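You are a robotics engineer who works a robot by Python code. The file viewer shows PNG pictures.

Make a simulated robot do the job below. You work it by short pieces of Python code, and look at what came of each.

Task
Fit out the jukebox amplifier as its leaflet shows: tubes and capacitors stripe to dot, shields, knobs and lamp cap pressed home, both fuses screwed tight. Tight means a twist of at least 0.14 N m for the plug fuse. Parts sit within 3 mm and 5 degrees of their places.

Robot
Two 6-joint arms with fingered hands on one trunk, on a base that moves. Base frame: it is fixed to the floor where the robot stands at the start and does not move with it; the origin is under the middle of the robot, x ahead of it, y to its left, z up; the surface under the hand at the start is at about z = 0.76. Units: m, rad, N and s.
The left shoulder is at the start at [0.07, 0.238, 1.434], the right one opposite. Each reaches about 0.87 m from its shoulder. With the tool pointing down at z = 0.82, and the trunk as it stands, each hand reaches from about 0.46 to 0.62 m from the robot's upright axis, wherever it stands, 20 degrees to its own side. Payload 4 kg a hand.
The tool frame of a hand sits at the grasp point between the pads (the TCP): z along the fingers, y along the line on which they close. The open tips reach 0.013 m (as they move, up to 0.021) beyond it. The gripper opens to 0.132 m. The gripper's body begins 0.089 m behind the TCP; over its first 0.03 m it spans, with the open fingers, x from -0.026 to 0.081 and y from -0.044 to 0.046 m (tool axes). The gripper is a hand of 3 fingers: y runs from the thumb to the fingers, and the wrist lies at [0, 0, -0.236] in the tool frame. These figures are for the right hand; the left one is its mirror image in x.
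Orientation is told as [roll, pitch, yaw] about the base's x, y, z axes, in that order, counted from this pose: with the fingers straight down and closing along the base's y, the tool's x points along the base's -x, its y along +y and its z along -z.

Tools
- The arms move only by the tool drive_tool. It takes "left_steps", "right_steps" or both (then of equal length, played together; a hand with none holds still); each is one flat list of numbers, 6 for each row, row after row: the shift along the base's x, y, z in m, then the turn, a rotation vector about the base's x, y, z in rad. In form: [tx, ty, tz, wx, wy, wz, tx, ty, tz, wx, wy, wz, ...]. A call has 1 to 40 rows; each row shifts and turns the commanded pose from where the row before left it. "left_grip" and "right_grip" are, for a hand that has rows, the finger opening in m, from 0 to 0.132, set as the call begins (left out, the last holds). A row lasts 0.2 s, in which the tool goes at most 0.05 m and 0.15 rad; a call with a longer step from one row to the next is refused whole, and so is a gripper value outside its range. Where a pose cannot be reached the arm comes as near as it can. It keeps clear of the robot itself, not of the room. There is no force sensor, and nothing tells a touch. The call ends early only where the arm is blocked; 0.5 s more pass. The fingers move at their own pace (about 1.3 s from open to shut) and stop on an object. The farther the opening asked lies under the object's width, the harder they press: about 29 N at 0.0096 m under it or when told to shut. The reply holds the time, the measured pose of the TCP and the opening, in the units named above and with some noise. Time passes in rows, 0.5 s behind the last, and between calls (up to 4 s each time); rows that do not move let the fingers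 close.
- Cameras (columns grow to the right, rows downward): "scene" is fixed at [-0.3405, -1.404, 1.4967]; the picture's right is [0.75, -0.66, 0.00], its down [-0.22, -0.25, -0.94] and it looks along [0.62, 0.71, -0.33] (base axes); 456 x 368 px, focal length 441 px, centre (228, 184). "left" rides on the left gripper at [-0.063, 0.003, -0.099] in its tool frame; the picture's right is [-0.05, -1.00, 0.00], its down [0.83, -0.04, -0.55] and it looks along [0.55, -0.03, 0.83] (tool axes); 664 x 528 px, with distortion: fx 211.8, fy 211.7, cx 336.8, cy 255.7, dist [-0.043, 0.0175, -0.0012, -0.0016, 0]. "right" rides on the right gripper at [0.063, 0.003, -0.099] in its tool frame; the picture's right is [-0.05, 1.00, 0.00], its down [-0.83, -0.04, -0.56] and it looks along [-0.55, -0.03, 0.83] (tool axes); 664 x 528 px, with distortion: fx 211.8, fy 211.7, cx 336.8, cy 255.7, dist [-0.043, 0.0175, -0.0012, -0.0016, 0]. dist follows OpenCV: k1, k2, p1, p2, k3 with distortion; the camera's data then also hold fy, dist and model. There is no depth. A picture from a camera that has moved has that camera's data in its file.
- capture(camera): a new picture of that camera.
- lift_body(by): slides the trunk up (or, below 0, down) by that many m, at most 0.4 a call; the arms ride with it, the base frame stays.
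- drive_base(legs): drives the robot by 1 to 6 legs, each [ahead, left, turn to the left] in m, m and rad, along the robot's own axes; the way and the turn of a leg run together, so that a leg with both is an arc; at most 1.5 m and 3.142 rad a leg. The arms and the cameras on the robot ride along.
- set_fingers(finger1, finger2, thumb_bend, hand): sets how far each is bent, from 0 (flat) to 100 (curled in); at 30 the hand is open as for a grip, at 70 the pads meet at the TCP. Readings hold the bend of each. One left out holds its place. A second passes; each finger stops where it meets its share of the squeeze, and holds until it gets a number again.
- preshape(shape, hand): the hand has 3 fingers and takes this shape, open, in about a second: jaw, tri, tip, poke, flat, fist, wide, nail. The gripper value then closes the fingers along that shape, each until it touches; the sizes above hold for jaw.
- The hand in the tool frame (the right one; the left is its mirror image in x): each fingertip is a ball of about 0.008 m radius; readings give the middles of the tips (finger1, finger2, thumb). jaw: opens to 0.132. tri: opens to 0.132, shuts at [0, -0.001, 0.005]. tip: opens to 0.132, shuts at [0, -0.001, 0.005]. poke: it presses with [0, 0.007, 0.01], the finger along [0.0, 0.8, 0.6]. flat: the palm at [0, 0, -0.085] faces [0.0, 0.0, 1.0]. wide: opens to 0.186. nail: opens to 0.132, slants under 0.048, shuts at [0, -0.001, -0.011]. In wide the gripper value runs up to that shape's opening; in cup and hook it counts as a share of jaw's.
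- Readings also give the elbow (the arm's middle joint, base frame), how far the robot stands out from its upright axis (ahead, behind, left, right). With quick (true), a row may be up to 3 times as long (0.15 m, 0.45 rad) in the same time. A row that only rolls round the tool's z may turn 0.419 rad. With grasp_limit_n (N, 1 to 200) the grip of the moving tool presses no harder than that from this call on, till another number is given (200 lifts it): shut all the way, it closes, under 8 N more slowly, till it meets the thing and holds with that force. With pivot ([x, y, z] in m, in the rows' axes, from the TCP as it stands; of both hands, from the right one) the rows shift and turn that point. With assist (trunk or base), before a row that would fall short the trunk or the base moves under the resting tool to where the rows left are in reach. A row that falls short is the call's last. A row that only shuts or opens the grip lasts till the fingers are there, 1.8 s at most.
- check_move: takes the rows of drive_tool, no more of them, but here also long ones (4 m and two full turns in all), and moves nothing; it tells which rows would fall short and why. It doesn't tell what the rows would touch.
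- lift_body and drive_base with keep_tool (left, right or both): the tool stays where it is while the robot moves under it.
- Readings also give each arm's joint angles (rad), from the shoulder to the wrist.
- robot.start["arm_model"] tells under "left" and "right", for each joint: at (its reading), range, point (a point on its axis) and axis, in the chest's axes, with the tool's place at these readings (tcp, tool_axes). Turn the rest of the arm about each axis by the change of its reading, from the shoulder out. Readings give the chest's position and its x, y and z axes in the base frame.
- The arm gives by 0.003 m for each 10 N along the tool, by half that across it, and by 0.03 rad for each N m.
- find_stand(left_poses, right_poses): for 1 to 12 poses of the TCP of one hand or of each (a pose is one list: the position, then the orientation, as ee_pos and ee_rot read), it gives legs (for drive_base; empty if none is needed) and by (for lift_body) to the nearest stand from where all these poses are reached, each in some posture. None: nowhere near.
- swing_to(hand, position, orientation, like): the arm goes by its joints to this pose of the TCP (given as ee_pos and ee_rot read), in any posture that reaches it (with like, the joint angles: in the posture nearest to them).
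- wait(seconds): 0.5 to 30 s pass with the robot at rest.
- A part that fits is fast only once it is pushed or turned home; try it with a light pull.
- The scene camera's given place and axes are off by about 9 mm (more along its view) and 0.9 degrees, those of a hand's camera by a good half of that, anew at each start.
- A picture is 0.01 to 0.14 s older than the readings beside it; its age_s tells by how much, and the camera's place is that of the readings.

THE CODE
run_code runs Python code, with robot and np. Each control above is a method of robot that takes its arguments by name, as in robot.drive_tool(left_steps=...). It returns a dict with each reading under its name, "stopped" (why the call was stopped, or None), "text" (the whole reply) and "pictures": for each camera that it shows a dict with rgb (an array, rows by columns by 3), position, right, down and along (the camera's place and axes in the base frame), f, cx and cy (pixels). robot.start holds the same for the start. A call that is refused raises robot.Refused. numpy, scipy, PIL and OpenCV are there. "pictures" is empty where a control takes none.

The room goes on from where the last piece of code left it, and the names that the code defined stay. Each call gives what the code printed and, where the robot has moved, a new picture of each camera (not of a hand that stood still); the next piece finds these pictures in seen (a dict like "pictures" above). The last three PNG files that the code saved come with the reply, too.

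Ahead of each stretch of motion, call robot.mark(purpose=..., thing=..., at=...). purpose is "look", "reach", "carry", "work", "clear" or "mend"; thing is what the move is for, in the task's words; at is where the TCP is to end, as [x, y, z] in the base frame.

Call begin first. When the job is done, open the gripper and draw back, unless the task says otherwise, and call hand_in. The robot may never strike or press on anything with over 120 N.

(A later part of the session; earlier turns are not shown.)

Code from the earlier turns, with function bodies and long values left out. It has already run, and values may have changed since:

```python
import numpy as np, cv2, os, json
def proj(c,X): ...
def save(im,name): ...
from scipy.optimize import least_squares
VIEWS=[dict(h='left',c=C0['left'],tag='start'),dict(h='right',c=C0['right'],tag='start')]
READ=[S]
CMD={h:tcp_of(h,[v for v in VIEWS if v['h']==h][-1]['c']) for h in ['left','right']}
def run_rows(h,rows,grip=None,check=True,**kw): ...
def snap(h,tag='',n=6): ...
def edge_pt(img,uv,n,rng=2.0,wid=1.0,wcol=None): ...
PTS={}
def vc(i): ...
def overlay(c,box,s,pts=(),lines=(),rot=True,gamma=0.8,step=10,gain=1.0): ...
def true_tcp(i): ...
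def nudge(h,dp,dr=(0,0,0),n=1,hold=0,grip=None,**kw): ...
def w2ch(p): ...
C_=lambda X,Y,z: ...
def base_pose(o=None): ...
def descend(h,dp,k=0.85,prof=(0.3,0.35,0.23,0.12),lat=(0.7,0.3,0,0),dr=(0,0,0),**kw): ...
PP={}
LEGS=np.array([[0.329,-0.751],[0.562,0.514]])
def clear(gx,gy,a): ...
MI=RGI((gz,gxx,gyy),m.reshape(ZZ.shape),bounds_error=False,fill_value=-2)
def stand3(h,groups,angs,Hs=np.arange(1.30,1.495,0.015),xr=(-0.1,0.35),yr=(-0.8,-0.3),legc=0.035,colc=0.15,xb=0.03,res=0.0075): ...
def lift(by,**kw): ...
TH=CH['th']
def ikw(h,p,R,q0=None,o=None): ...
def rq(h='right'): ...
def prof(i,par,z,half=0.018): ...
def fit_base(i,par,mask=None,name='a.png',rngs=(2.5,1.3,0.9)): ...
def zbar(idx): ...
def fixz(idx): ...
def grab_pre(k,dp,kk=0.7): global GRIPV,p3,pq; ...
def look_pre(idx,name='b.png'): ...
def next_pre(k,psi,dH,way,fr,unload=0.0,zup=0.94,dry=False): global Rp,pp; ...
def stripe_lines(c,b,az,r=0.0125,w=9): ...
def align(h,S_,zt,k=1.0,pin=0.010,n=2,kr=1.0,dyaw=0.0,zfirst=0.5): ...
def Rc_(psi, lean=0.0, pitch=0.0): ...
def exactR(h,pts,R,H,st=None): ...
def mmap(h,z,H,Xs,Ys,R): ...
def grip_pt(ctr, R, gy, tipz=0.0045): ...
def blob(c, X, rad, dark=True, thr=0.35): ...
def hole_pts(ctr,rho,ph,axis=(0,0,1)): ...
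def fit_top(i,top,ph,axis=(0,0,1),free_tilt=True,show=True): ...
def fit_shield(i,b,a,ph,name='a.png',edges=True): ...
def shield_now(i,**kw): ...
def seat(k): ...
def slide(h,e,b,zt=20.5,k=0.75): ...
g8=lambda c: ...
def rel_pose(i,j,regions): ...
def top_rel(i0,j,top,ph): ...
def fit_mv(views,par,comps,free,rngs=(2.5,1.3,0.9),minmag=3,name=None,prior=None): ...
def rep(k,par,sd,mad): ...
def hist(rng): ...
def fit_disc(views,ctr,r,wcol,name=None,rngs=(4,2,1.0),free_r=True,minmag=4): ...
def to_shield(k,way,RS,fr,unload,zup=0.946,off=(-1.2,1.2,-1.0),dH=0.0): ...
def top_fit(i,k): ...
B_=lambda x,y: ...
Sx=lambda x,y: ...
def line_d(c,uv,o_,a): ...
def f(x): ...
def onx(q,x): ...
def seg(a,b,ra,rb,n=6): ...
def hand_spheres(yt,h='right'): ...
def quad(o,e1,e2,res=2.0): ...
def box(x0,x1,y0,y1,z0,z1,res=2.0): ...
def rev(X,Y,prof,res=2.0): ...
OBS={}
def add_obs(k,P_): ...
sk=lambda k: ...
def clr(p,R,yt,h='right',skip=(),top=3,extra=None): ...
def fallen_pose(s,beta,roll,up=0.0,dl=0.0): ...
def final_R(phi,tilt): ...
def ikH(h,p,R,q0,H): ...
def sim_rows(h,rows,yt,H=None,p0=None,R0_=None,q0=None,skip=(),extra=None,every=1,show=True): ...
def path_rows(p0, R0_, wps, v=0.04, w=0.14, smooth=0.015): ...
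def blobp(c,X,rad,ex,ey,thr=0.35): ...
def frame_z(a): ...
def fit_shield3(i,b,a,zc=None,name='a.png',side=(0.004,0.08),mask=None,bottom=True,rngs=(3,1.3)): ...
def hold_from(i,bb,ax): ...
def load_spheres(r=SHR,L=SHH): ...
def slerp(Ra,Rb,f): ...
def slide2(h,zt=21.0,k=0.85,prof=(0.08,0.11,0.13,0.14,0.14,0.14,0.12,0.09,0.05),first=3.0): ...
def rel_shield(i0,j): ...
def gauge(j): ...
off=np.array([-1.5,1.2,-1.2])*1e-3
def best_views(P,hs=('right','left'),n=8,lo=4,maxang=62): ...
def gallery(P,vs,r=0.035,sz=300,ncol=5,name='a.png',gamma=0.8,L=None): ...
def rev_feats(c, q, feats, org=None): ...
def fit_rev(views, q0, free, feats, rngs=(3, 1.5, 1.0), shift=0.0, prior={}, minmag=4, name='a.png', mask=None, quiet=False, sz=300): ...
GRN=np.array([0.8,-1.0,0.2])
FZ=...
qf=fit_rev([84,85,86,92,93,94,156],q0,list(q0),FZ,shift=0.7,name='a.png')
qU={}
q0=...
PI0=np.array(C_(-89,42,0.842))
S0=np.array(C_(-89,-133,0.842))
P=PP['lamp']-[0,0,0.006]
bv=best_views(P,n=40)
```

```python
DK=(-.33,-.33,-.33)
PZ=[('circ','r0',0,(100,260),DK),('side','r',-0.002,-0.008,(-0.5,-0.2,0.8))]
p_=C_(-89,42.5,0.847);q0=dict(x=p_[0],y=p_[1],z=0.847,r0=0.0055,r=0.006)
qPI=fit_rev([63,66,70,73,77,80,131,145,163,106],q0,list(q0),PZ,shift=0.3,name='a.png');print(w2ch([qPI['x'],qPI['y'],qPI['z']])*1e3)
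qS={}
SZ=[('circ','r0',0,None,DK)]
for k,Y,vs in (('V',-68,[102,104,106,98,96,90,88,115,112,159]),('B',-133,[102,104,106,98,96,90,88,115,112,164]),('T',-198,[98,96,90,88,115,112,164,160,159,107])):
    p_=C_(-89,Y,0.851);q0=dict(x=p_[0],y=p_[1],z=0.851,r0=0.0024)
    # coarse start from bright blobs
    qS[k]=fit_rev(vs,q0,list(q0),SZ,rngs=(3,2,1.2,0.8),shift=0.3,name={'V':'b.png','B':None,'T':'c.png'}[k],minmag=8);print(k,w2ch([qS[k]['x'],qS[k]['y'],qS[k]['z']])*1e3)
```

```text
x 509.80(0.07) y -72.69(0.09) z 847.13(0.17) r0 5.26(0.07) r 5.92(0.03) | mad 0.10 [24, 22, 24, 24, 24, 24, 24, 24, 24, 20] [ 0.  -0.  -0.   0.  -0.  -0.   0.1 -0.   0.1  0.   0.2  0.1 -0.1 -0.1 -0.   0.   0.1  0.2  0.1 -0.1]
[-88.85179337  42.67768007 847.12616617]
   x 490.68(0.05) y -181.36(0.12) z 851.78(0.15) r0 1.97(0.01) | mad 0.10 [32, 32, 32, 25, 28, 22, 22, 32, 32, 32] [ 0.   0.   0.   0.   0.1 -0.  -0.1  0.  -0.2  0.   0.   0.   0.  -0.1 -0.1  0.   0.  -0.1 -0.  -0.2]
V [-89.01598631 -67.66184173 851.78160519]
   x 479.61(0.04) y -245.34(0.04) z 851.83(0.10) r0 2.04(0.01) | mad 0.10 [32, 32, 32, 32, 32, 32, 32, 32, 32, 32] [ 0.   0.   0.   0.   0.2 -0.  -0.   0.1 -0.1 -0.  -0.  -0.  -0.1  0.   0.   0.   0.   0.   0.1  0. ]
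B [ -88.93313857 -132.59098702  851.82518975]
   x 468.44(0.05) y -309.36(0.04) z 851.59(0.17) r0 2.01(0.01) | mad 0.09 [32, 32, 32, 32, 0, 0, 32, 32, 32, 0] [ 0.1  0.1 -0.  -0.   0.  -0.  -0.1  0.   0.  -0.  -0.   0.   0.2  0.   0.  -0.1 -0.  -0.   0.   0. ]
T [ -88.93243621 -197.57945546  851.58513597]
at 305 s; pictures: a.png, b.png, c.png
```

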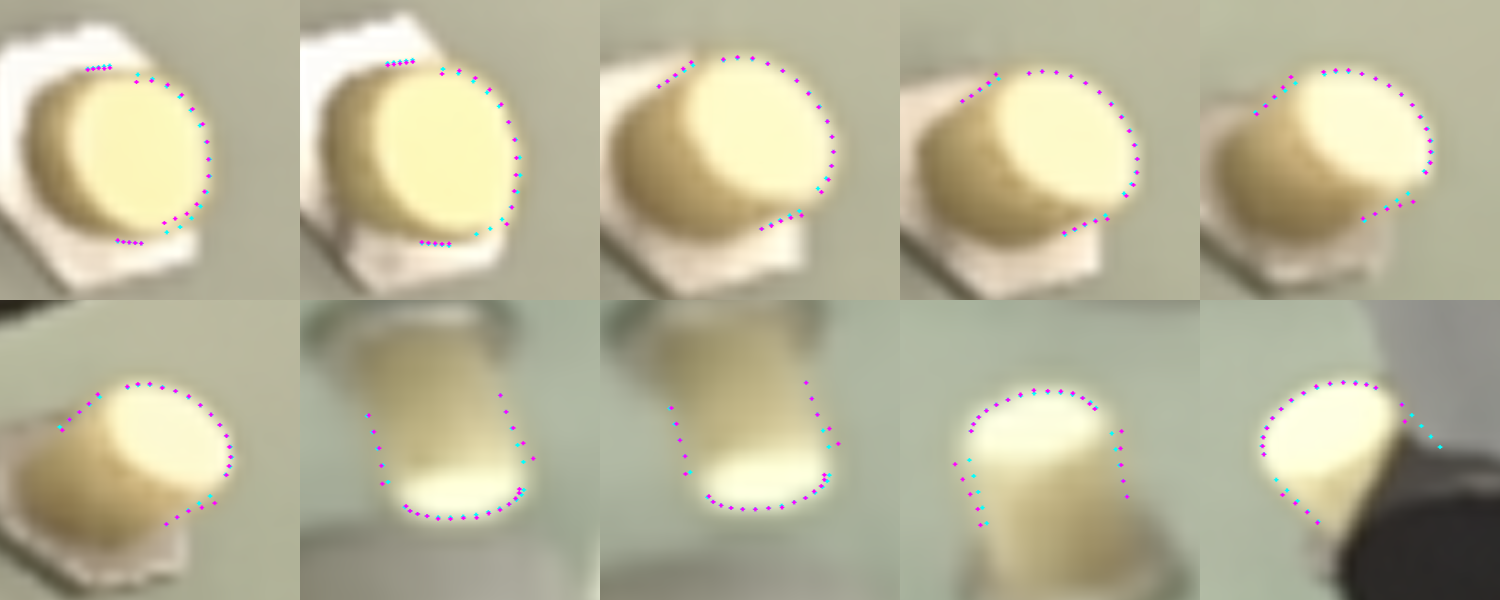

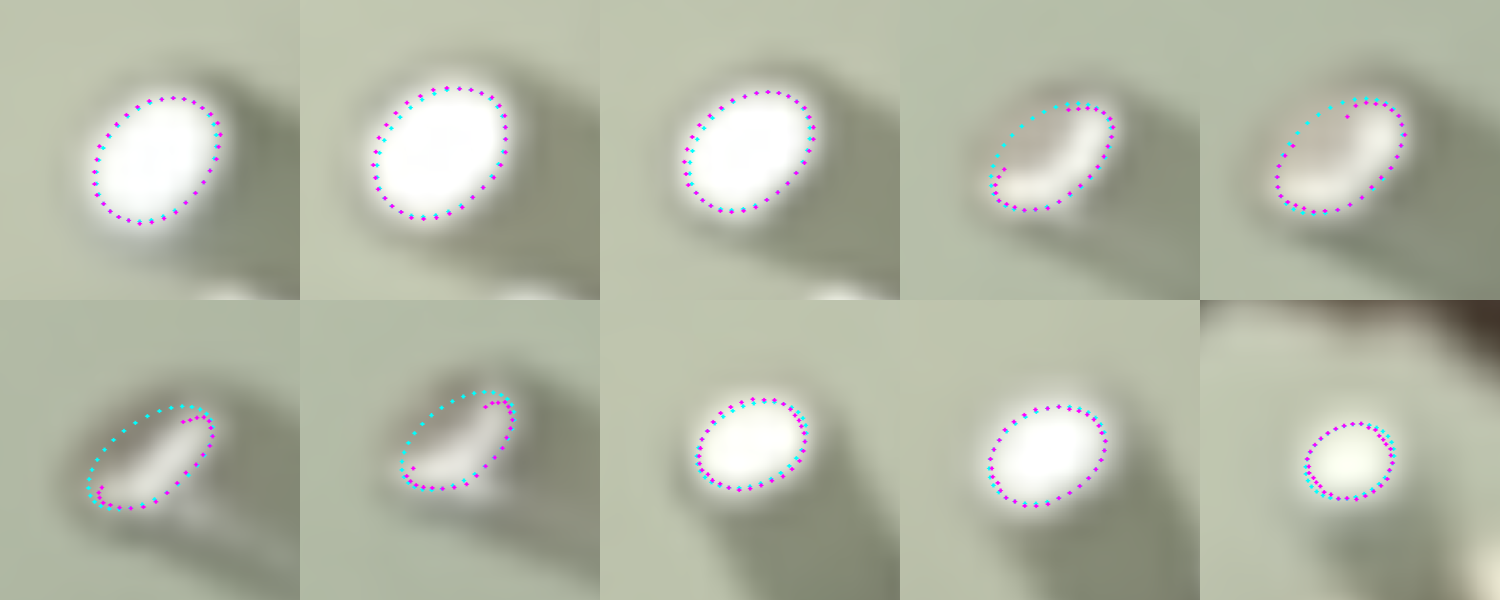

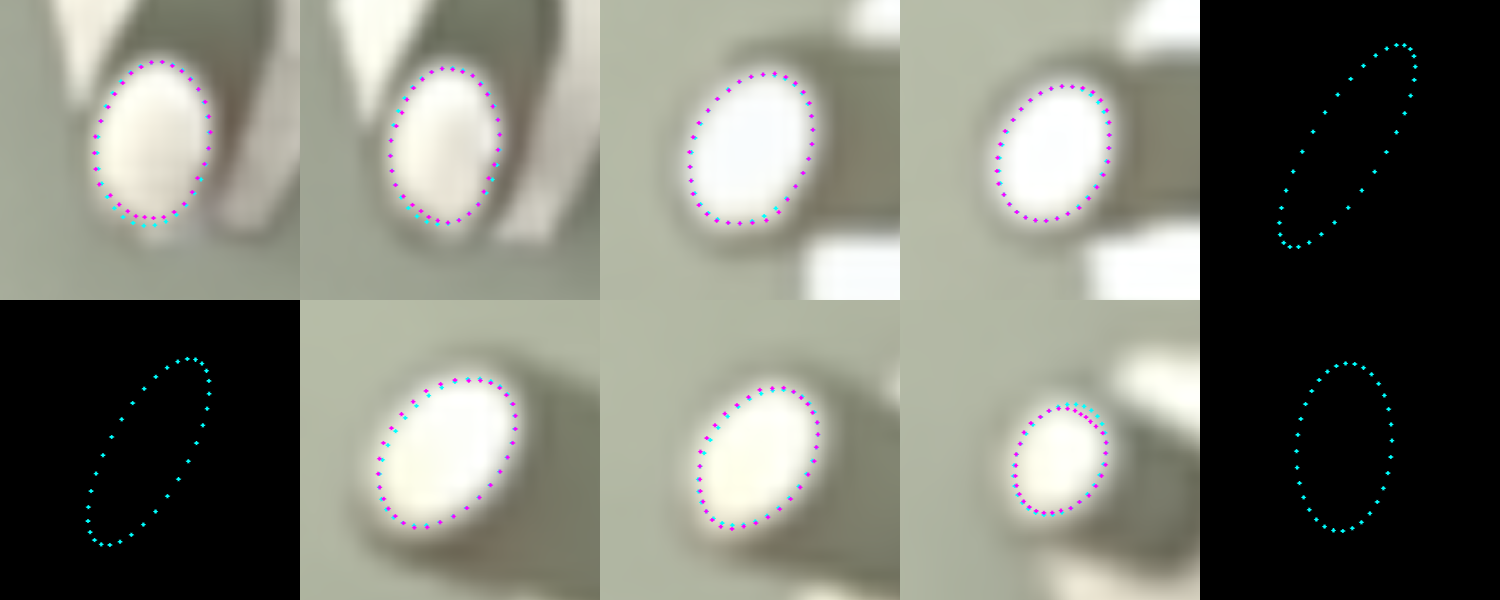

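```python
XF=-88.93
SEAT={k:np.array(C_(XF,Y,z)) for k,Y,z in [('U1',182.65,0.850),('U2',112.68,0.850),('PI',42.68,0.8471),('V',-67.62,0.8518),('B',-132.6,0.8518),('T',-197.58,0.8518)]}
add_obs('U1',rev(XF,182.65,[(20,831),(20,850),(12,850)]));add_obs('U2',rev(XF,112.68,[(20,831),(20,850),(12,850)]));add_obs('PI',rev(XF,42.68,[(6,831),(6,847),(0,847)]))
for k in ('U1','U2'):
    print(k)
    for psi in range(-180,180,15):
        R=Rc_(psi);g=grip_pt(SEAT[k]+[0,0,0.015],R,0.002)
        print('  ',psi,'cam az',round(np.degrees(np.arctan2(R[1,0],R[0,0])-TH+np.pi)%360-180),clr(g,R,22,skip=(k,'chassis'),top=1),clr(g,R,30,skip=(k,'chassis'),top=1),clr(g+[0,0,0.02],R,22,skip=(k,'chassis'),top=1))
P_=OBS['O1'].data;ch=np.array([w2ch(p) for p in P_[::50]])*1e3
rr=np.hypot(ch[:,0]+3.7,ch[:,1]-182.9);print([(int(z),round(rr[abs(ch[:,2]-z)<4].max(),1)) for z in range(850,968,10) if (abs(ch[:,2]-z)<4).any()])
```

```text
U1
   -180 cam az 0 [(-3.8, 'O1', 'cam')] [(-3.8, 'O1', 'cam')] [(13.5, 'O1', 'cam')]
   -165 cam az 15 [(0.2, 'O1', 'cam')] [(0.2, 'O1', 'cam')] [(15.9, 'O1', 'cam')]
   -150 cam az 30 [(14.5, 'O1', 'cam')] [(14.5, 'O1', 'cam')] [(25.3, 'O1', 'cam')]
   -135 cam az 45 [(16.3, 'O1', 'f11')] [(15.2, 'O1', 'f11')] [(18.0, 'O1', 'f11')]
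   -120 cam az 60 [(7.7, 'O1', 'f11')] [(5.0, 'O1', 'f11')] [(9.5, 'O1', 'f11')]
   -105 cam az 75 [(4.2, 'O1', 'f11')] [(0.3, 'O1', 'f11')] [(6.1, 'O1', 'f11')]
   -90 cam az 90 [(7.5, 'O1', 'f11')] [(3.6, 'O1', 'f11')] [(9.4, 'O1', 'f11')]
   -75 cam az 105 [(4.2, 'O1', 'f21')] [(0.3, 'O1', 'f21')] [(6.1, 'O1', 'f21')]
   -60 cam az 120 [(7.6, 'O1', 'f21')] [(4.8, 'O1', 'f21')] [(9.4, 'O1', 'f21')]
   -45 cam az 135 [(16.1, 'O1', 'f21')] [(15.0, 'O1', 'f21')] [(17.8, 'O1', 'f21')]
   -30 cam az 150 [(24.4, 'U2', 'th0')] [(19.3, 'U2', 'th0')] [(28.2, 'O1', 'f21')]
   -15 cam az 165 [(21.1, 'U2', 'th0')] [(14.5, 'U2', 'th0')] [(32.9, 'U2', 'th0')]
   0 cam az -180 [(19.9, 'U2', 'th0')] [(12.8, 'U2', 'th0')] [(32.1, 'U2', 'th0')]
   15 cam az -165 [(21.1, 'U2', 'th0')] [(14.6, 'U2', 'th0')] [(32.9, 'U2', 'th0')]
   30 cam az -150 [(24.4, 'U2', 'th0')] [(19.3, 'U2', 'th0')] [(33.7, 'O2', 'th1')]
   45 cam az -135 [(27.0, 'O1', 'th1')] [(23.1, 'O2', 'th1')] [(28.6, 'O1', 'th1')]
   60 cam az -120 [(15.0, 'O1', 'th1')] [(13.0, 'O1', 'th1')] [(16.7, 'O1', 'th1')]
   75 cam az -105 [(5.6, 'O1', 'th1')] [(2.3, 'O1', 'th1')] [(7.4, 'O1', 'th1')]
   90 cam az -90 [(1.8, 'O1', 'th1')] [(-2.3, 'O1', 'th1')] [(3.7, 'O1', 'th1')]
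   105 cam az -75 [(5.5, 'O1', 'th1')] [(2.1, 'O1', 'th1')] [(7.3, 'O1', 'th1')]
   120 cam az -60 [(14.8, 'O1', 'th1')] [(12.8, 'O1', 'th1')] [(16.5, 'O1', 'th1')]
   135 cam az -45 [(17.0, 'O2', 'cam')] [(17.0, 'O2', 'cam')] [(27.4, 'O2', 'cam')]
   150 cam az -30 [(11.2, 'O1', 'cam')] [(11.2, 'O1', 'cam')] [(22.7, 'O1', 'cam')]
   165 cam az -15 [(-2.0, 'O1', 'cam')] [(-2.0, 'O1', 'cam')] [(14.6, 'O1', 'cam')]
U2
   -180 cam az 0 [(-3.9, 'O2', 'cam')] [(-3.9, 'O2', 'cam')] [(13.5, 'O2', 'cam')]
   -165 cam az 15 [(0.3, 'O2', 'cam')] [(0.3, 'O2', 'cam')] [(15.9, 'O2', 'cam')]
   -150 cam az 30 [(14.5, 'O2', 'cam')] [(14.5, 'O2', 'cam')] [(25.3, 'O2', 'cam')]
   -135 cam az 45 [(16.2, 'O2', 'f11')] [(15.1, 'O2', 'f11')] [(17.9, 'O2', 'f11')]
   -120 cam az 60 [(7.6, 'O2', 'f11')] [(4.9, 'O2', 'f11')] [(9.5, 'O2', 'f11')]
   -105 cam az 75 [(4.2, 'O2', 'f11')] [(0.3, 'O2', 'f11')] [(6.1, 'O2', 'f11')]
   -90 cam az 90 [(7.5, 'O2', 'f11')] [(3.6, 'O2', 'f11')] [(9.4, 'O2', 'f11')]
   -75 cam az 105 [(4.2, 'O2', 'f21')] [(0.3, 'O2', 'f21')] [(6.1, 'O2', 'f21')]
   -60 cam az 120 [(7.6, 'O2', 'f21')] [(4.8, 'O2', 'f21')] [(9.4, 'O2', 'f21')]
   -45 cam az 135 [(16.1, 'O2', 'f21')] [(15.0, 'O2', 'f21')] [(17.8, 'O2', 'f21')]
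   -30 cam az 150 [(20.6, 'U1', 'f10')] [(14.5, 'U1', 'f10')] [(28.2, 'O2', 'f21')]
   -15 cam az 165 [(21.6, 'U1', 'f10')] [(14.6, 'U1', 'f10')] [(33.4, 'U1', 'f10')]
   0 cam az -180 [(24.6, 'U1', 'f10')] [(17.9, 'U1', 'f10')] [(35.8, 'U1', 'f10')]
   15 cam az -165 [(21.6, 'U1', 'f20')] [(14.6, 'U1', 'f20')] [(33.4, 'U1', 'f20')]
   30 cam az -150 [(20.6, 'U1', 'f20')] [(14.5, 'U1', 'f20')] [(32.5, 'U1', 'f20')]
   45 cam az -135 [(21.6, 'U1', 'f20')] [(17.4, 'U1', 'f20')] [(28.5, 'O2', 'th1')]
   60 cam az -120 [(14.9, 'O2', 'th1')] [(13.0, 'O2', 'th1')] [(16.7, 'O2', 'th1')]
   75 cam az -105 [(5.6, 'O2', 'th1')] [(2.2, 'O2', 'th1')] [(7.4, 'O2', 'th1')]
   90 cam az -90 [(1.8, 'O2', 'th1')] [(-2.3, 'O2', 'th1')] [(3.7, 'O2', 'th1')]
   105 cam az -75 [(5.5, 'O2', 'th1')] [(2.1, 'O2', 'th1')] [(7.3, 'O2', 'th1')]
   120 cam az -60 [(14.8, 'O2', 'th1')] [(12.8, 'O2', 'th1')] [(16.6, 'O2', 'th1')]
   135 cam az -45 [(17.1, 'O3', 'cam')] [(17.1, 'O3', 'cam')] [(27.5, 'O3', 'cam')]
   150 cam az -30 [(11.1, 'O2', 'cam')] [(11.1, 'O2', 'cam')] [(22.7, 'O2', 'cam')]
   165 cam az -15 [(-2.1, 'O2', 'cam')] [(-2.1, 'O2', 'cam')] [(14.6, 'O2', 'cam')]
[(850, np.float64(19.2)), (860, np.float64(17.0)), (870, np.float64(17.0)), (880, np.float64(18.7)), (890, np.float64(20.8)), (900, np.float64(22.5)), (910, np.float64(22.5)), (920, np.float64(22.5)), (930, np.float64(21.4)), (940, np.float64(20.0)), (950, np.float64(17.0)), (960, np.float64(11.7))]
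at 305 s; pictures: none, as the robot has not moved
```

```python
LO={'fuse1':(np.r_[0.5532,-0.7972,0.7955],0.003,30),'fuse2':(np.r_[PP['fuse2'][:2],0.7955],0.003,30),'lamp':(np.r_[PP['lamp'][:2],0.783],0.008,24),'knob3':(np.r_[PP['knob3'][:2],0.784],0.004,30),'knob1':(np.r_[PP['knob1'][:2],0.784],0.004,30),'knob2':(np.r_[PP['knob2'][:2],0.784],0.004,30)}
for k,(t,dz,yt) in LO.items():
    print(k,(w2ch(t)*1e3).round(0))
    s=''
    for psi in range(-180,180,15):
        R=Rc_(psi);g=grip_pt(t-[0,0,dz],R,0.002)
        c_=min(clr(g+[0,0,z],R,yt,skip=(k,),top=3)[0] if clr(g+[0,0,z],R,yt,skip=(k,),top=3)[0][1]!='table' else clr(g+[0,0,z],R,yt,skip=(k,),top=3)[1] for z in (0,0.02,0.05))
        s+=' %d:%.0f%s/%s'%(psi,c_[0],c_[1],c_[2])
    print(s)
```

```text
fuse1 [  78. -664.  796.]
 -180:23tray/th1 -165:21tray/th1 -150:23tray/th1 -135:22knob2/f10 -120:19knob2/f10 -105:18knob2/f10 -90:21knob2/f20 -75:18knob2/f20 -60:19knob2/f20 -45:23knob2/f20 -30:29knob2/f20 -15:25tray/f11 0:24tray/f11 15:25tray/f11 30:24tray/f21 45:25tray/f21 60:24knob2/th0 75:18knob2/th0 90:16knob2/th0 105:19knob2/th0 120:24knob2/th0 135:32knob2/th0 150:35tray/th1 165:28tray/th1
fuse2 [ 172. -242.  796.]
 -180:6trR/box -165:9trR/box -150:13chassis/th1 -135:2trR/th1 -120:-6trR/th1 -105:-9trR/th1 -90:-6chassis/th1 -75:6chassis/th1 -60:-8trR/cam -45:-14trR/cam -30:-14trR/cam -15:-14trR/cam 0:-2trR/cam 15:14chassis/f11 30:5trR/f11 45:-4trR/f11 60:-8trR/f11 75:-5chassis/f11 90:-6chassis/f21 105:-5chassis/f21 120:6chassis/f21 135:10trR/box 150:7trR/box 165:7trR/box
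lamp [181. -67. 783.]
 -180:14leaflet/cam -165:12leaflet/f10 -150:8leaflet/f10 -135:6leaflet/f10 -120:4chassis/th1 -105:-2chassis/th1 -90:-3chassis/th1 -75:-2chassis/th1 -60:4chassis/th1 -45:10leaflet/f20 -30:-0F1/cam -15:-6F1/cam 0:-3F1/cam 15:-1F2/cam 30:1F2/cam 45:6chassis/f11 60:1chassis/f11 75:-1chassis/f11 90:1chassis/f21 105:-1chassis/f21 120:1chassis/f21 135:6chassis/f21 150:14chassis/f21 165:15leaflet/cam
knob3 [ 181. -163.  784.]
 -180:13fuse2/f21 -165:12fuse2/f21 -150:8leaflet/f10 -135:4leaflet/f10 -120:1chassis/th1 -105:-4chassis/th1 -90:-6chassis/th1 -75:-4chassis/th1 -60:1chassis/th1 -45:4leaflet/f20 -30:5trR/cam -15:-12trR/cam 0:-12trR/cam 15:-12trR/cam 30:-15trR/cam 45:-10trR/cam 60:-1chassis/f11 75:-3chassis/f11 90:-2chassis/f11 105:-3chassis/f21 120:-1chassis/f21 135:4chassis/f21 150:12fuse2/f11 165:12fuse2/f11
knob1 [ -99. -671.  784.]
 -180:14tray/th1 -165:27tray/th1 -150:40tray/th0 -135:48tray/cam -120:46tray/f10 -105:38tray/f10 -90:30tray/f10 -75:18tray/f11 -60:6tray/f11 -45:-3tray/f11 -30:2tray/f11 -15:-3tray/f21 0:4tray/f21 15:15tray/f21 30:27tray/f20 45:36tray/f20 60:44tray/f20 75:51tray/th0 90:42tray/th0 105:30tray/th1 120:17tray/th1 135:5tray/th1 150:-5tray/th1 165:2tray/th1
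knob2 [ 151. -665.  784.]
 -180:37rack/th0 -165:36tray/th1 -150:33rack/f10 -135:25rack/f10 -120:15fuse1/th1 -105:6fuse1/th1 -90:3fuse1/th1 -75:6fuse1/th1 -60:7rack/f20 -45:6rack/f20 -30:11rack/f20 -15:18rack/f20 0:25rack/f20 15:34rack/f20 30:24fuse1/f10 45:15fuse1/f10 60:8fuse1/f11 75:5fuse1/f11 90:9fuse1/f11 105:5rack/th0 120:6rack/th0 135:11rack/th0 150:19rack/th0 165:28rack/th0
at 305 s; pictures: none, as the robot has not moved
```

```python
CC=lambda X,Y,z:np.array(C_(X,Y,z))
pts=[CC(-89,183,0.86),CC(-89,183,0.93),CC(-89,113,0.86),CC(-89,43,0.85),CC(-89,-68,0.85),CC(-89,-68,0.93),CC(172,-242,0.785),CC(172,-242,0.97),CC(181,-67,0.77),CC(181,-67,0.96),CC(181,-163,0.775),CC(181,-163,0.96),CC(0,-205,0.975),CC(-110,-130,0.96)]
stand3('right',[pts],np.radians([0,10,20,30,40,50,60]),xr=(-0.05,0.35),yr=(-0.3,0.35),res=0.01)
print(base_pose(),clear(*base_pose()))
```

```text
[0.   0.27 0.19] [-1.52] [1.42] [ 0.074  0.272 -0.077]
[0.175 0.14  0.11 ] [-1.33] [1.36] [ 0.226  0.382 -0.162]
[ 0.349  0.04  -0.01 ] [-0.75] [1.3] [ 0.398  0.453 -0.221]
[ 0.524  0.02  -0.14 ] [-0.33] [1.3] [ 0.416  0.442 -0.209]
[ 0.698  0.05  -0.24 ] [-0.18] [1.36] [ 0.303  0.384 -0.165]
[ 0.873  0.12  -0.3  ] [-0.16] [1.45] [ 0.182  0.292 -0.098]
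[ 1.047  0.12  -0.3  ] [-0.8] [1.495] [ 0.147  0.278 -0.12 ]
[ 0.0148 -0.6016  0.828 ] (np.float64(0.06448021209045954), np.float64(0.34719166659575845), np.float64(-0.1454033637070926))
at 305 s; pictures: none, as the robot has not moved
```

```python
def scan_stand(h,pts,angs,Hs,xr,yr,res=0.0125,legc=0.04,show=1):
    pts=np.array(pts);gx0,gy0=[g.ravel() for g in np.meshgrid(np.arange(*xr,res),np.arange(*yr,res),indexing='ij')]
    for a in angs:
        l,c,X=clear(gx0,gy0,a);ok=(l>legc)&(c>0.15)&(X<0.03);gx,gy=gx0[ok],gy0[ok];best=None
        dx=pts[None,:,0]-gx[:,None];dy=pts[None,:,1]-gy[:,None];lx=np.cos(a)*dx+np.sin(a)*dy;ly=(-np.sin(a)*dx+np.cos(a)*dy)*(-1 if h=='right' else 1)
        for H in Hs:
            m=MI(np.stack([np.broadcast_to(pts[:,2]+0.236-H,lx.shape),lx,ly],-1));i=m.min(1).argmax()
            if best is None or m[i].min()>best[0]: best=(m[i].min(),a,gx[i],gy[i],H,m[i],l[i])
        print(np.round(best[:5],3),best[5].round(2),round(best[6],3))
Hs=np.arange(1.30,1.495,0.015)
pts=[CC(-89,183,0.86),CC(-89,183,0.91),CC(-89,113,0.86),CC(-89,113,0.91),CC(172,-242,0.785),CC(172,-242,0.87),CC(100,-290,0.87),CC(-130,-270,0.90),CC(-130,-100,0.91)]
scan_stand('right',pts,np.radians([30,40,50,60,70,80]),Hs,(-0.15,0.35),(-0.55,0.2))
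pts+=[CC(181,-67,0.77),CC(181,-67,0.90),CC(181,-163,0.775)]
scan_stand('right',pts,np.radians([30,40,50,60,70,80]),Hs,(-0.15,0.35),(-0.55,0.2))
print(LEGS)
```

```text
[-0.146  0.524 -0.012 -0.2    1.33 ] [-0.08 -0.12 -0.12 -0.15 -0.06  0.24  0.31  0.08 -0.1 ] 0.38
[ 0.014  0.698  0.    -0.25   1.375] [0.03 0.04 0.04 0.01 0.08 0.3  0.23 0.13 0.05] 0.327
[ 0.13   0.873  0.038 -0.263  1.435] [0.15 0.14 0.15 0.13 0.16 0.25 0.14 0.17 0.29] 0.269
[ 0.152  1.047  0.1   -0.3    1.495] [0.16 0.16 0.18 0.17 0.2  0.24 0.21 0.15 0.34] 0.145
[ 0.143  1.222  0.138 -0.363  1.495] [0.16 0.26 0.25 0.25 0.3  0.21 0.16 0.14 0.23] 0.27
[ 0.01   1.396  0.1   -0.413  1.495] [0.01 0.22 0.29 0.38 0.22 0.18 0.04 0.15 0.54] 0.341
[-0.672  0.524  0.025 -0.188  1.3  ] [-0.43 -0.67 -0.29 -0.42  0.27  0.3   0.21 -0.62 -0.21 -0.61  0.23  0.18] 0.372
[-0.171  0.698  0.038 -0.263  1.33 ] [-0.09 -0.12 -0.14 -0.17  0.33  0.28  0.1  -0.08 -0.1   0.05  0.27  0.24] 0.294
[-0.01   0.873  0.063 -0.275  1.405] [ 0.06  0.03  0.03  0.01  0.3   0.19 -0.01  0.12  0.18 -0.01  0.35  0.22] 0.242
[ 0.064  1.047  0.125 -0.3    1.48 ] [0.11 0.06 0.1  0.08 0.3  0.21 0.18 0.1  0.18 0.08 0.36 0.22] 0.065
[ 0.112  1.222  0.138 -0.375  1.48 ] [0.15 0.25 0.23 0.23 0.32 0.18 0.12 0.15 0.19 0.11 0.31 0.26] 0.258
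[-0.239  1.396  0.2   -0.388  1.495] [ 0.26  0.29  0.29  0.29  0.37  0.07 -0.24  0.01  0.03  0.25  0.24  0.33] 0.177
[[ 0.329 -0.751]
 [ 0.562  0.514]]
at 305 s; pictures: none, as the robot has not moved
```

```python
pts=[CC(-89,183,0.855),CC(-89,183,0.91),CC(-89,113,0.86),CC(-89,113,0.91),CC(172,-242,0.785),CC(172,-242,0.96),CC(181,-67,0.77),CC(181,-90,0.96),CC(181,-163,0.775),CC(0,-170,0.965),CC(-89,-130,0.95),CC(-89,-68,0.85)]
scan_stand('right',pts,np.radians([55,60,64,68,72,76]),np.arange(1.42,1.493,0.012),(-0.05,0.3),(-0.5,-0.15),res=0.01)
H0=READ[-1]['chest position'][2];t=LO['fuse1'][0]
print(exactR('right',[t-[0,0,0.004],t+[0,0,0.05],t+[0,0,0.1],t+[0,0,0.13],CC(60,-500,0.93),CC(30,-300,0.95)],Rc_(0),H0))
for psi in (0,15,30,45,58,90,120,150):
    q,e=ikw('right',t,Rc_(psi));print(psi,q.round(2),e)
```

```text
[-0.149  0.96   0.14  -0.33   1.468] [-0.1  -0.07 -0.1  -0.15  0.34 -0.07 -0.07  0.37  0.26  0.33  0.16  0.07] 0.111
[-0.153  1.047  0.18  -0.35   1.492] [-0.05 -0.07 -0.1  -0.15  0.36 -0.12  0.14  0.35  0.28  0.32 -0.03 -0.  ] 0.035
[-0.344  1.117  0.19  -0.37   1.492] [-0.21 -0.01 -0.06 -0.1   0.37 -0.34  0.17  0.32  0.3   0.3  -0.05  0.01] 0.025
[-0.727  1.187  0.15  -0.39   1.492] [-0.73  0.18  0.15  0.12  0.32 -0.66 -0.5   0.27  0.23  0.35  0.34  0.24] 0.027
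[-1.251  1.257  0.12  -0.4    1.492] [-0.55  0.18  0.27  0.32  0.28 -1.25 -1.13  0.21  0.16  0.23  0.41  0.46] 0.153
[-1.845  1.326  0.09  -0.42   1.48 ] [-1.01  0.16  0.26  0.35  0.24 -1.79 -1.85  0.16  0.11  0.02  0.41  0.52] 0.278
[ 0.34099195  0.2497514   0.11141609 -0.17818223  0.34528183  0.28943366]
0 [-0.44  0.73  0.    1.28  0.85 -0.92 -0.81] 1.8344462930448647e-06
15 [-0.44  0.73  0.    1.28  0.85 -0.92 -1.08] 1.2769894237751161e-06
30 [-0.44  0.73  0.    1.28  0.85 -0.92 -1.34] 8.609815616498877e-07
45 [-0.44  0.73  0.    1.28  0.85 -0.92 -1.6 ] 6.675950612805946e-07
58 [-0.44  0.73  0.    1.28  0.85 -0.92 -1.83] 6.013111930486978e-07
90 [-0.44  0.73  0.    1.28  0.85 -0.92 -2.39] 4.517042020577646e-07
120 [-0.44  0.73  0.    1.28  0.85 -0.92 -2.91] 3.318727543591868e-07
150 [-0.44  0.73  0.    1.28  0.85 -0.92 -3.  ] 0.1286383041548901
at 305 s; pictures: none, as the robot has not moved
```

```python
pts=[CC(-89,183,0.855),CC(-89,183,0.90),CC(-89,113,0.86),CC(-89,113,0.90),CC(172,-242,0.785),CC(172,-242,0.87),CC(181,-67,0.77),CC(181,-67,0.87),CC(181,-163,0.775),CC(-89,-68,0.85),CC(-89,-68,0.90),CC(-89,43,0.89)]
for Hs_ in ([1.4655],[1.49]):
    scan_stand('right',pts,np.radians([58,61,64,67,70]),Hs_,(-0.05,0.3),(-0.5,-0.15),res=0.005)
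RF=Rc_(35);t=LO['fuse1'][0];gF=grip_pt(t-[0,0,0.0025],RF,0.002)
p0,R0_=CMD['right'];hov=gF+[0,0,0.05]-off
rows=path_rows(p0,R0_,[(p0+[0,0,0.045],R0_),(CC(10,-290,0.96),slerp(R0_,RF,0.25)),(CC(70,-600,0.885),slerp(R0_,RF,0.95)),(hov+[0,0,0.012],RF),(hov,RF)],v=0.04,w=0.14,smooth=0.015)
print(len(rows),robot.check_move(right_steps=[float(x) for x in rows.ravel()])['text'])
_=sim_rows('right',rows,31)
```

```text
[ 0.126  1.012  0.105 -0.215  1.466] [0.17 0.16 0.26 0.26 0.25 0.13 0.13 0.3  0.21 0.56 0.44 0.39] 0.228
[ 0.129  1.065  0.11  -0.265  1.466] [0.16 0.15 0.23 0.23 0.28 0.13 0.13 0.32 0.24 0.55 0.47 0.33] 0.178
[ 0.148  1.117  0.125 -0.325  1.466] [0.18 0.15 0.17 0.16 0.32 0.15 0.15 0.35 0.27 0.4  0.41 0.23] 0.067
[ 0.151  1.169  0.135 -0.36   1.466] [0.19 0.2  0.18 0.17 0.33 0.15 0.16 0.35 0.29 0.35 0.36 0.22] 0.095
[ 0.145  1.222  0.15  -0.385  1.466] [0.16 0.22 0.18 0.18 0.33 0.14 0.19 0.35 0.31 0.31 0.32 0.22] 0.214
[ 0.153  1.012  0.14  -0.155  1.49 ] [0.17 0.15 0.27 0.27 0.21 0.16 0.17 0.27 0.2  0.43 0.36 0.44] 0.201
[ 0.158  1.065  0.135 -0.19   1.49 ] [0.2  0.19 0.29 0.29 0.23 0.16 0.16 0.28 0.21 0.48 0.41 0.44] 0.147
[ 0.163  1.117  0.14  -0.25   1.49 ] [0.17 0.16 0.23 0.23 0.28 0.16 0.16 0.3  0.24 0.51 0.48 0.33] 0.014
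[ 0.168  1.169  0.145 -0.29   1.49 ] [0.19 0.18 0.23 0.23 0.3  0.17 0.17 0.31 0.26 0.45 0.49 0.31] 0.02
[ 0.178  1.222  0.16  -0.34   1.49 ] [0.21 0.18 0.2  0.19 0.33 0.18 0.18 0.33 0.28 0.34 0.37 0.24] 0.034
17 every row is in reach
right fingertips at the last pose, as now bent (base frame): [[0.531, -0.776, 0.837], [0.552, -0.766, 0.837], [0.567, -0.827, 0.838]]
0 [  -0. -149.  934.] [ 0.57 -0.06  0.95  0.02 -1.39 -2.11] dq 0.09  [(5.5, 'P2', 'f10'), (15.6, 'trR', 'th0')]
1 [   1. -166.  958.] [ 0.51 -0.05  1.13  0.03 -1.5  -2.09] dq 0.17  [(27.0, 'P2', 'f20'), (28.9, 'P3', 'f10')]
2 [   4. -205.  958.] [ 0.39 -0.01  1.3   0.06 -1.57 -2.04] dq 0.17  [(24.3, 'P3', 'f10'), (32.2, 'trR', 'th0')]
3 [   7. -245.  959.] [ 0.29  0.05  1.45  0.11 -1.63 -1.98] dq 0.15  [(29.0, 'P3', 'f20'), (38.8, 'trR', 'th0')]
4 [  10. -284.  960.] [ 0.2   0.12  1.57  0.17 -1.66 -1.9 ] dq 0.12  [(48.2, 'P3', 'f20'), (69.1, 'trR', 'th0')]
5 [  16. -323.  952.] [ 0.12  0.2   1.64  0.24 -1.66 -1.81] dq 0.09  [(74.7, 'P3', 'f20'), (93.1, 'trR', 'f20')]
6 [  24. -361.  943.] [ 0.03  0.29  1.69  0.32 -1.63 -1.71] dq 0.10  [(107.1, 'P3', 'f20'), (111.3, 'tray', 'f20')]
7 [  31. -398.  934.] [-0.05  0.39  1.72  0.41 -1.58 -1.61] dq 0.10  [(109.4, 'tray', 'th0'), (159.7, 'table', 'th0')]
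8 [  38. -436.  925.] [-0.14  0.49  1.74  0.5  -1.52 -1.5 ] dq 0.10  [(103.3, 'tray', 'th0'), (150.5, 'table', 'th0')]
9 [  46. -474.  915.] [-0.23  0.6   1.75  0.59 -1.44 -1.4 ] dq 0.10  [(98.1, 'tray', 'th0'), (141.4, 'table', 'th0')]
10 [  53. -512.  906.] [-0.32  0.7   1.74  0.68 -1.34 -1.31] dq 0.10  [(84.7, 'tray', 'th0'), (132.3, 'table', 'th0')]
11 [  60. -550.  897.] [-0.42  0.8   1.72  0.76 -1.24 -1.23] dq 0.10  [(63.5, 'tray', 'th0'), (123.2, 'table', 'th0')]
12 [  68. -588.  888.] [-0.51  0.88  1.69  0.84 -1.13 -1.16] dq 0.11  [(57.0, 'tray', 'f10'), (85.4, 'fuse1', 'th0')]
13 [  74. -625.  874.] [-0.58  0.93  1.62  0.91 -1.02 -1.17] dq 0.11  [(41.6, 'tray', 'f20'), (64.6, 'fuse1', 'th0')]
14 [  80. -661.  858.] [-0.63  0.95  1.54  0.97 -0.93 -1.22] dq 0.09  [(47.6, 'tray', 'f20'), (49.9, 'fuse1', 'th0')]
15 [  81. -665.  847.] [-0.6   0.91  1.49  0.95 -0.93 -1.26] dq 0.05  [(39.4, 'fuse1', 'f10'), (45.8, 'tray', 'f20')]
16 [  81. -666.  844.] [-0.59  0.9   1.48  0.95 -0.92 -1.27] dq 0.01  [(36.5, 'fuse1', 'f10'), (45.5, 'tray', 'f20')]
worst (5.5, 'P2', 'f10', 0)
at 305 s; pictures: scene
```

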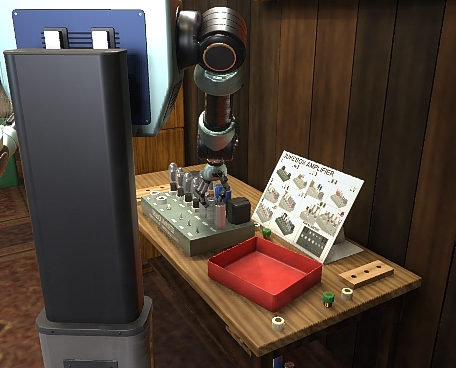

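```python
rows=path_rows(p0,R0_,[(p0+[0,0,0.056],R0_),(CC(10,-290,0.965),slerp(R0_,RF,0.25)),(CC(70,-600,0.888),slerp(R0_,RF,0.95)),(hov+[0,0,0.014],RF),(hov,RF)],v=0.04,w=0.14,smooth=0.012)
robot.mark(purpose='reach',thing='fuse',at=[float(x) for x in gF])
run_rows('right',rows,grip=0.046)
snap('right','hover fuse1',8);j=len(VIEWS)-1
QF=dict(qf);
q=fit_rev([j],dict(qf,x=0.5530,y=-0.7975),['x','y'],FZ,rngs=(5,3,1.5,1.0),name='a.png')
q2=fit_rev([j],q,['x','y','z'],FZ,rngs=(1.5,1.0),name=None)
```

```text
t=309.8 stopped=None w=0.0461 cmd [ 0.5555 -0.8002  0.8442] [-0.      0.      0.4384]
   view 165 cam-cmd mm [-1.4  2.4 -0.4] mrad [7.  0.5 1.9] | read-cmd mm [-2.   2.6 -2. ]
   x 552.52(0.06) y -798.68(0.07) | mad 0.33 [51] 
   x 551.03(0.21) y -799.13(0.12) z 799.93(0.68) | mad 0.35 [65]
at 310 s; pictures: scene, right, a.png
```

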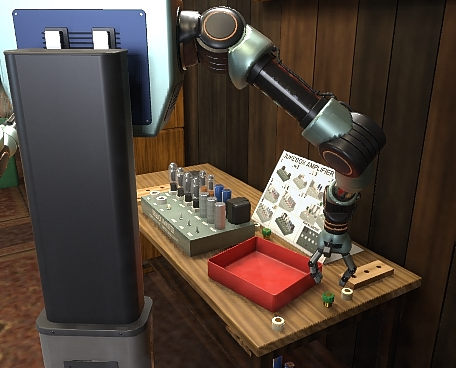

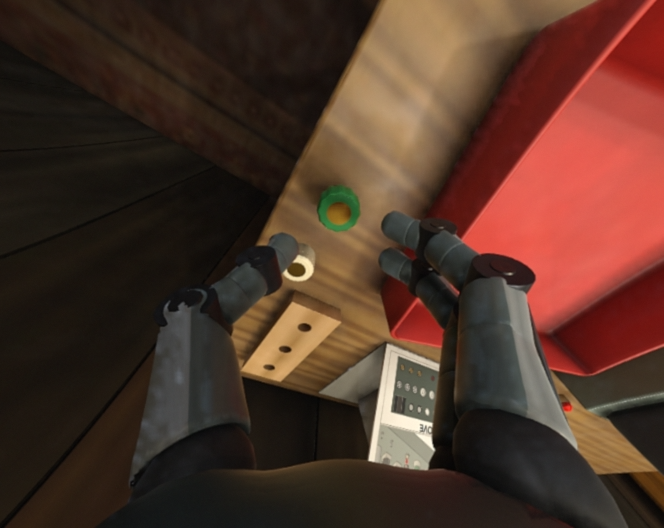

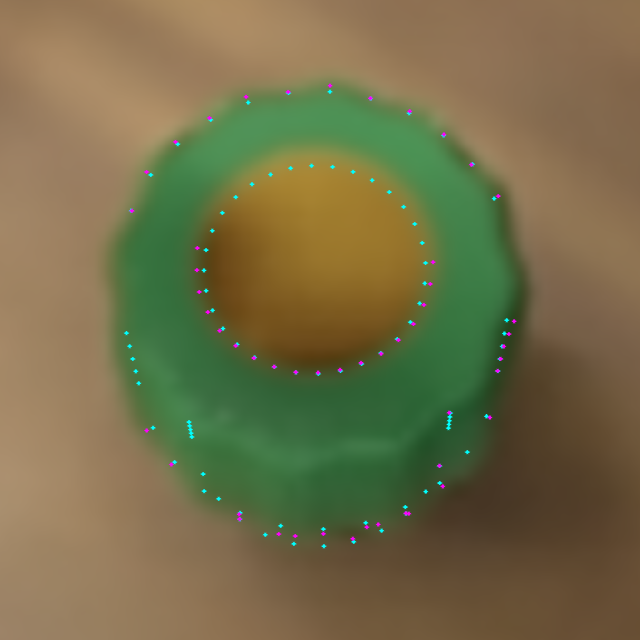

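```python
FZ=[('circ','rd',0,None,-GRN),('circ','rh','-dz',(110,250),GRN),('side','rh','-dz-0.002','-hh+0.003',GRN),('circ','rh','-hh',(-65,65),GRN),('side','rt','-H+0.002','-H+0.006'),('circ','rt','-H',(-65,65))]
mk=lambda i,uv,G,W:(G<4)|(i not in (156,165))
q0=dict(x=0.5530,y=-0.7975,z=0.797,rd=0.009,rh=0.0155,dz=0.0015,hh=0.018,rt=0.0115,H=0.0355)
qf=fit_rev([165,156,85,86,93,94,84,92],q0,list(q0),FZ,rngs=(4,2,1.2,1.0),shift=1.0,name='a.png',mask=mk)
FT=FZ[:4]
q=fit_rev([j],qf,['x','y'],FT,rngs=(3,1.5,1.0),name='b.png')
q2=fit_rev([j],q,['x','y','z'],FT,rngs=(1.5,1.0),name=None)
```

```text
x 551.95(0.25) y -796.53(0.26) z 795.04(0.44) rd 8.48(0.03) rh 15.28(0.05) dz 0.21(0.08) hh 16.97(0.09) rt 11.64(0.05) H 34.38(0.14) | mad 0.11 [49, 65, 83, 83, 86, 86, 81, 84] [-2.6 -0.  -1.4  1.6 -0.2  1.3  1.4 -0.3  0.  -0.3 -0.  -0.3  1.   0.1  0.5  0.7]
   x 552.70(0.07) y -798.43(0.07) | mad 0.22 [50] 
   x 551.80(0.18) y -798.66(0.11) z 797.51(0.57) | mad 0.25 [53]
at 310 s; pictures: a.png, b.png
```

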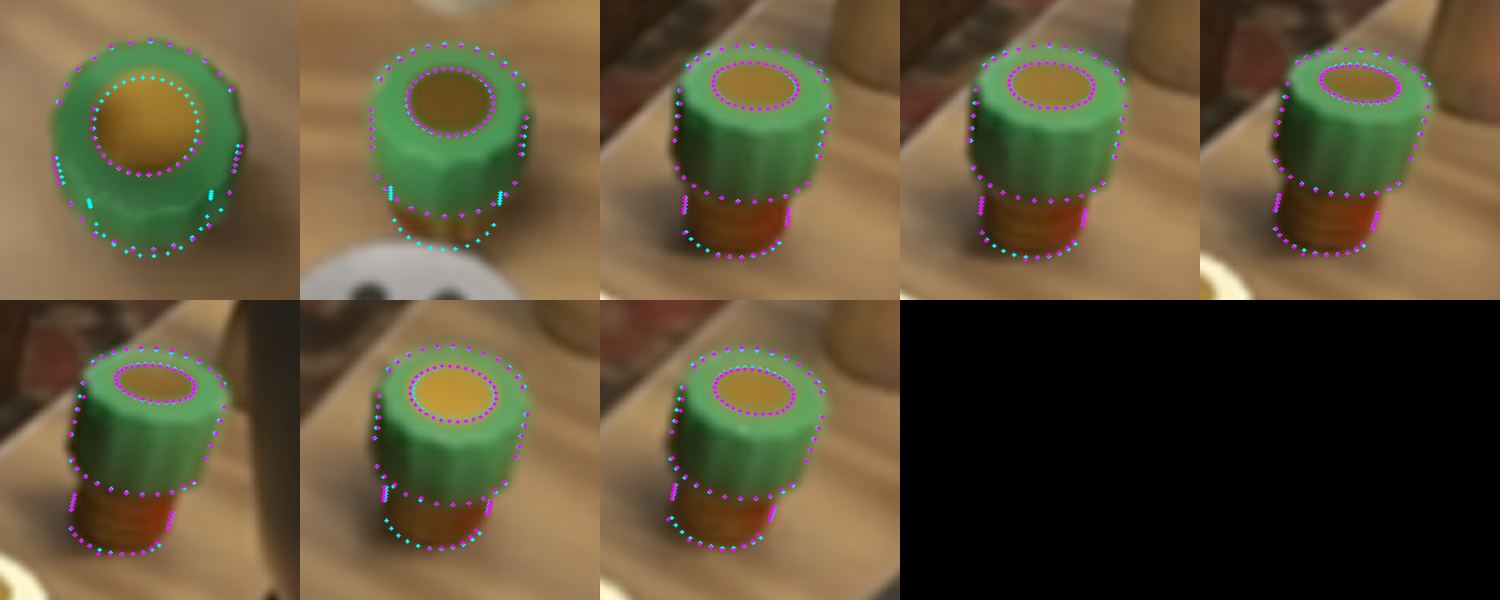

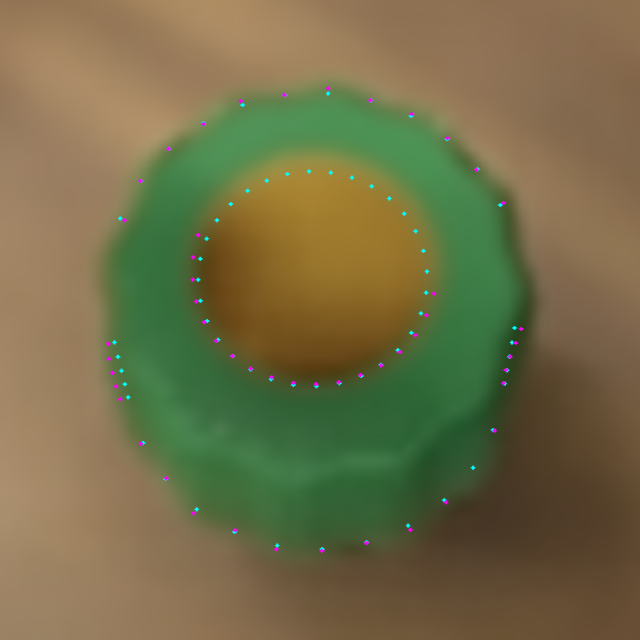

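```python
q=fit_rev([j],dict(qf,z=0.7957,rd=0.0091,rh=0.0157,x=0.5525,y=-0.7985),['x','y','rd','rh','dz','hh'],FT,rngs=(3,2,1.5),name='b.png')
QF=dict(q);t=np.array([q['x'],q['y'],q['z']])
p,R=true_tcp(j);g=grip_pt(t-[0,0,0.002],RF,0.002);dp=g-p;print(dp*1e3)
descend('right',dp,k=0.8)
snap('right','pre fuse1',8);j=len(VIEWS)-1
q=fit_rev([j],QF,['x','y'],FT,rngs=(5,3,1.5),name='a.png');q2=fit_rev([j],q,['x','y','z'],FT,rngs=(1.5,1.2),name=None)
p,R=true_tcp(j);print('top in tool',(R.T@(np.array([q['x'],q['y'],q['z']])-p)*1e3).round(1),(R.T@(np.array([q2['x'],q2['y'],q2['z']])-p)*1e3).round(1))
```

```text
x 553.13(0.04) y -798.34(0.04) rd 9.04(0.03) rh 15.58(0.12) dz 2.18(0.36) hh 18.73(0.65) | mad 0.10 [65] 
[ -0.14487725  -2.31043482 -50.13672427]
t=311.2 stopped=None w=0.0461 cmd [ 0.5554 -0.8021  0.7941] [-0.      0.      0.4384]
   view 166 cam-cmd mm [1.2 2.9 0.3] mrad [ 6.2 -0.1  1.4] | read-cmd mm [-0.9  2.  -0.5]
   x 555.48(0.03) y -797.15(0.03) | mad 0.10 [61] 
   x 555.26(0.12) y -797.25(0.07) z 796.08(0.20) | mad 0.09 [58] 
top in tool [ 0.2  2.3 -1.3] [ 0.4  2.3 -1.7]
at 311 s; pictures: scene, right, b.png, a.png
```

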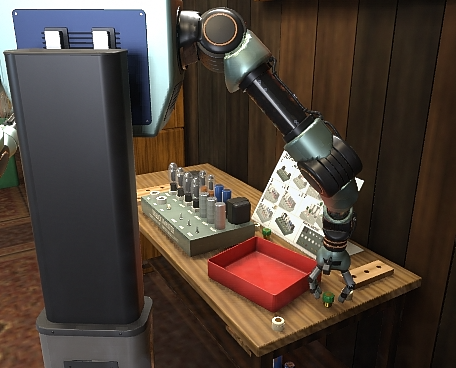

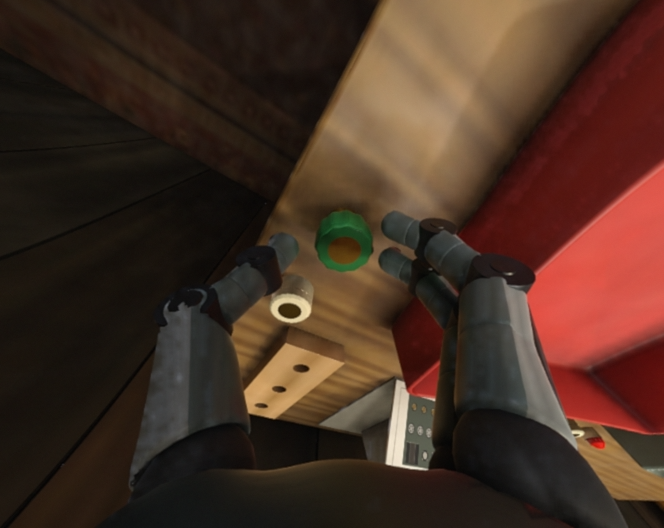

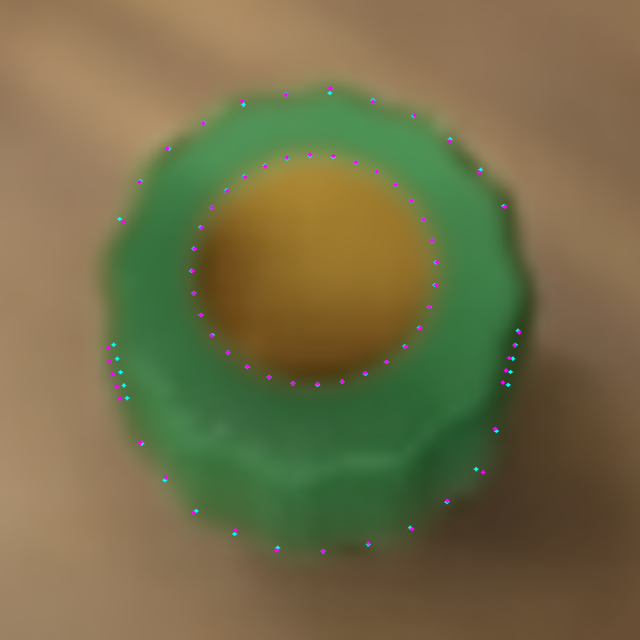

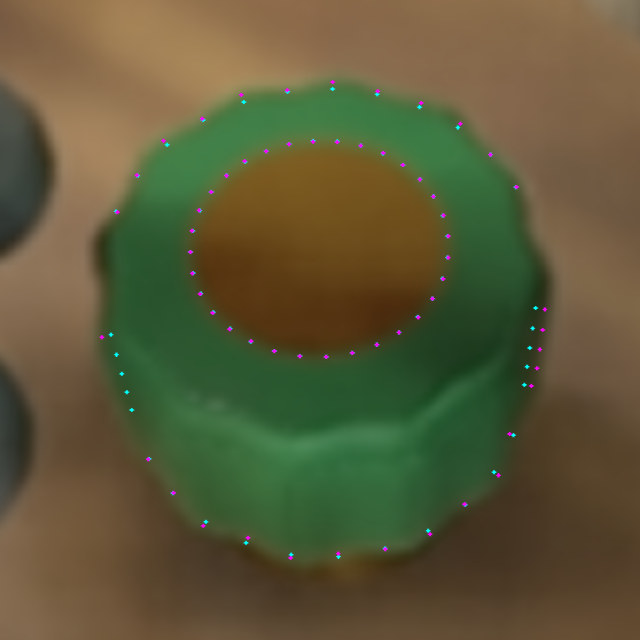

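```python
nudge('right',[0,0,-0.002],grip=0.0,grasp_limit_n=12,hold=4)
snap('right','grip fuse1',8);j=len(VIEWS)-1
def tip_centre(h='right',o=None):
    o=o or READ[-1];T=np.array(o[h+'_fingertips']);s=least_squares(lambda x:np.linalg.norm(T[:,:2]-x[:2],axis=1)-x[2],[0,0,0.02]).x;return s
def part_in_tool(j,q):
    p,R=true_tcp(j);return R.T@(np.array([q['x'],q['y'],q['z']])-p)
FH=[FZ[0],('circ','rh','-dz',(150,210),GRN),('circ','rh','-hh',(-25,25),GRN)]
q=fit_rev([j],q2,['x','y','z'],FH,rngs=(4,2,1.2),name='a.png');q3=fit_rev([j],q,['x','y','z','tx','ty'],FH,rngs=(1.2,),name=None)
print('top in tool',(part_in_tool(j,q)*1e3).round(2),'tips',(tip_centre()*1e3).round(2),READ[-1]['right_fingertips'])
```

```text
t=312.7 stopped=None w=0.0276 cmd [ 0.5554 -0.8021  0.7921] [-0.      0.      0.4384]
   view 167 cam-cmd mm [-0.7  0.7 -0.2] mrad [5.5 0.6 0.6] | read-cmd mm [-1.2  0.5 -0.5]
   x 553.42(0.14) y -799.81(0.07) z 796.78(0.23) | mad 0.08 [40] 
Traceback (most recent call last):
  File "code259", line 9, in <module>
    q=fit_rev([j],q2,['x','y','z'],FH,rngs=(4,2,1.2),name='a.png');q3=fit_rev([j],q,['x','y','z','tx','ty'],FH,rngs=(1.2,),name=None)
                                                                      ~~~~~~~^^^^^^^^^^^^^^^^^^^^^^^^^^^^^^^^^^^^^^^^^^^^^^^^^^^^^^^^
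  File "code246", line 22, in fit_rev
    cs=[vc(i) for i in views];nf=len(free);x=np.r_[[q0[k] for k in free],np.zeros(2*len(cs) if shift else 0)];Q=lambda x:dict(q0,**dict(zip(free,x[:nf])))
                                                    ~~^^^
KeyError: 'tx'
at 313 s; pictures: scene, right, a.png
```

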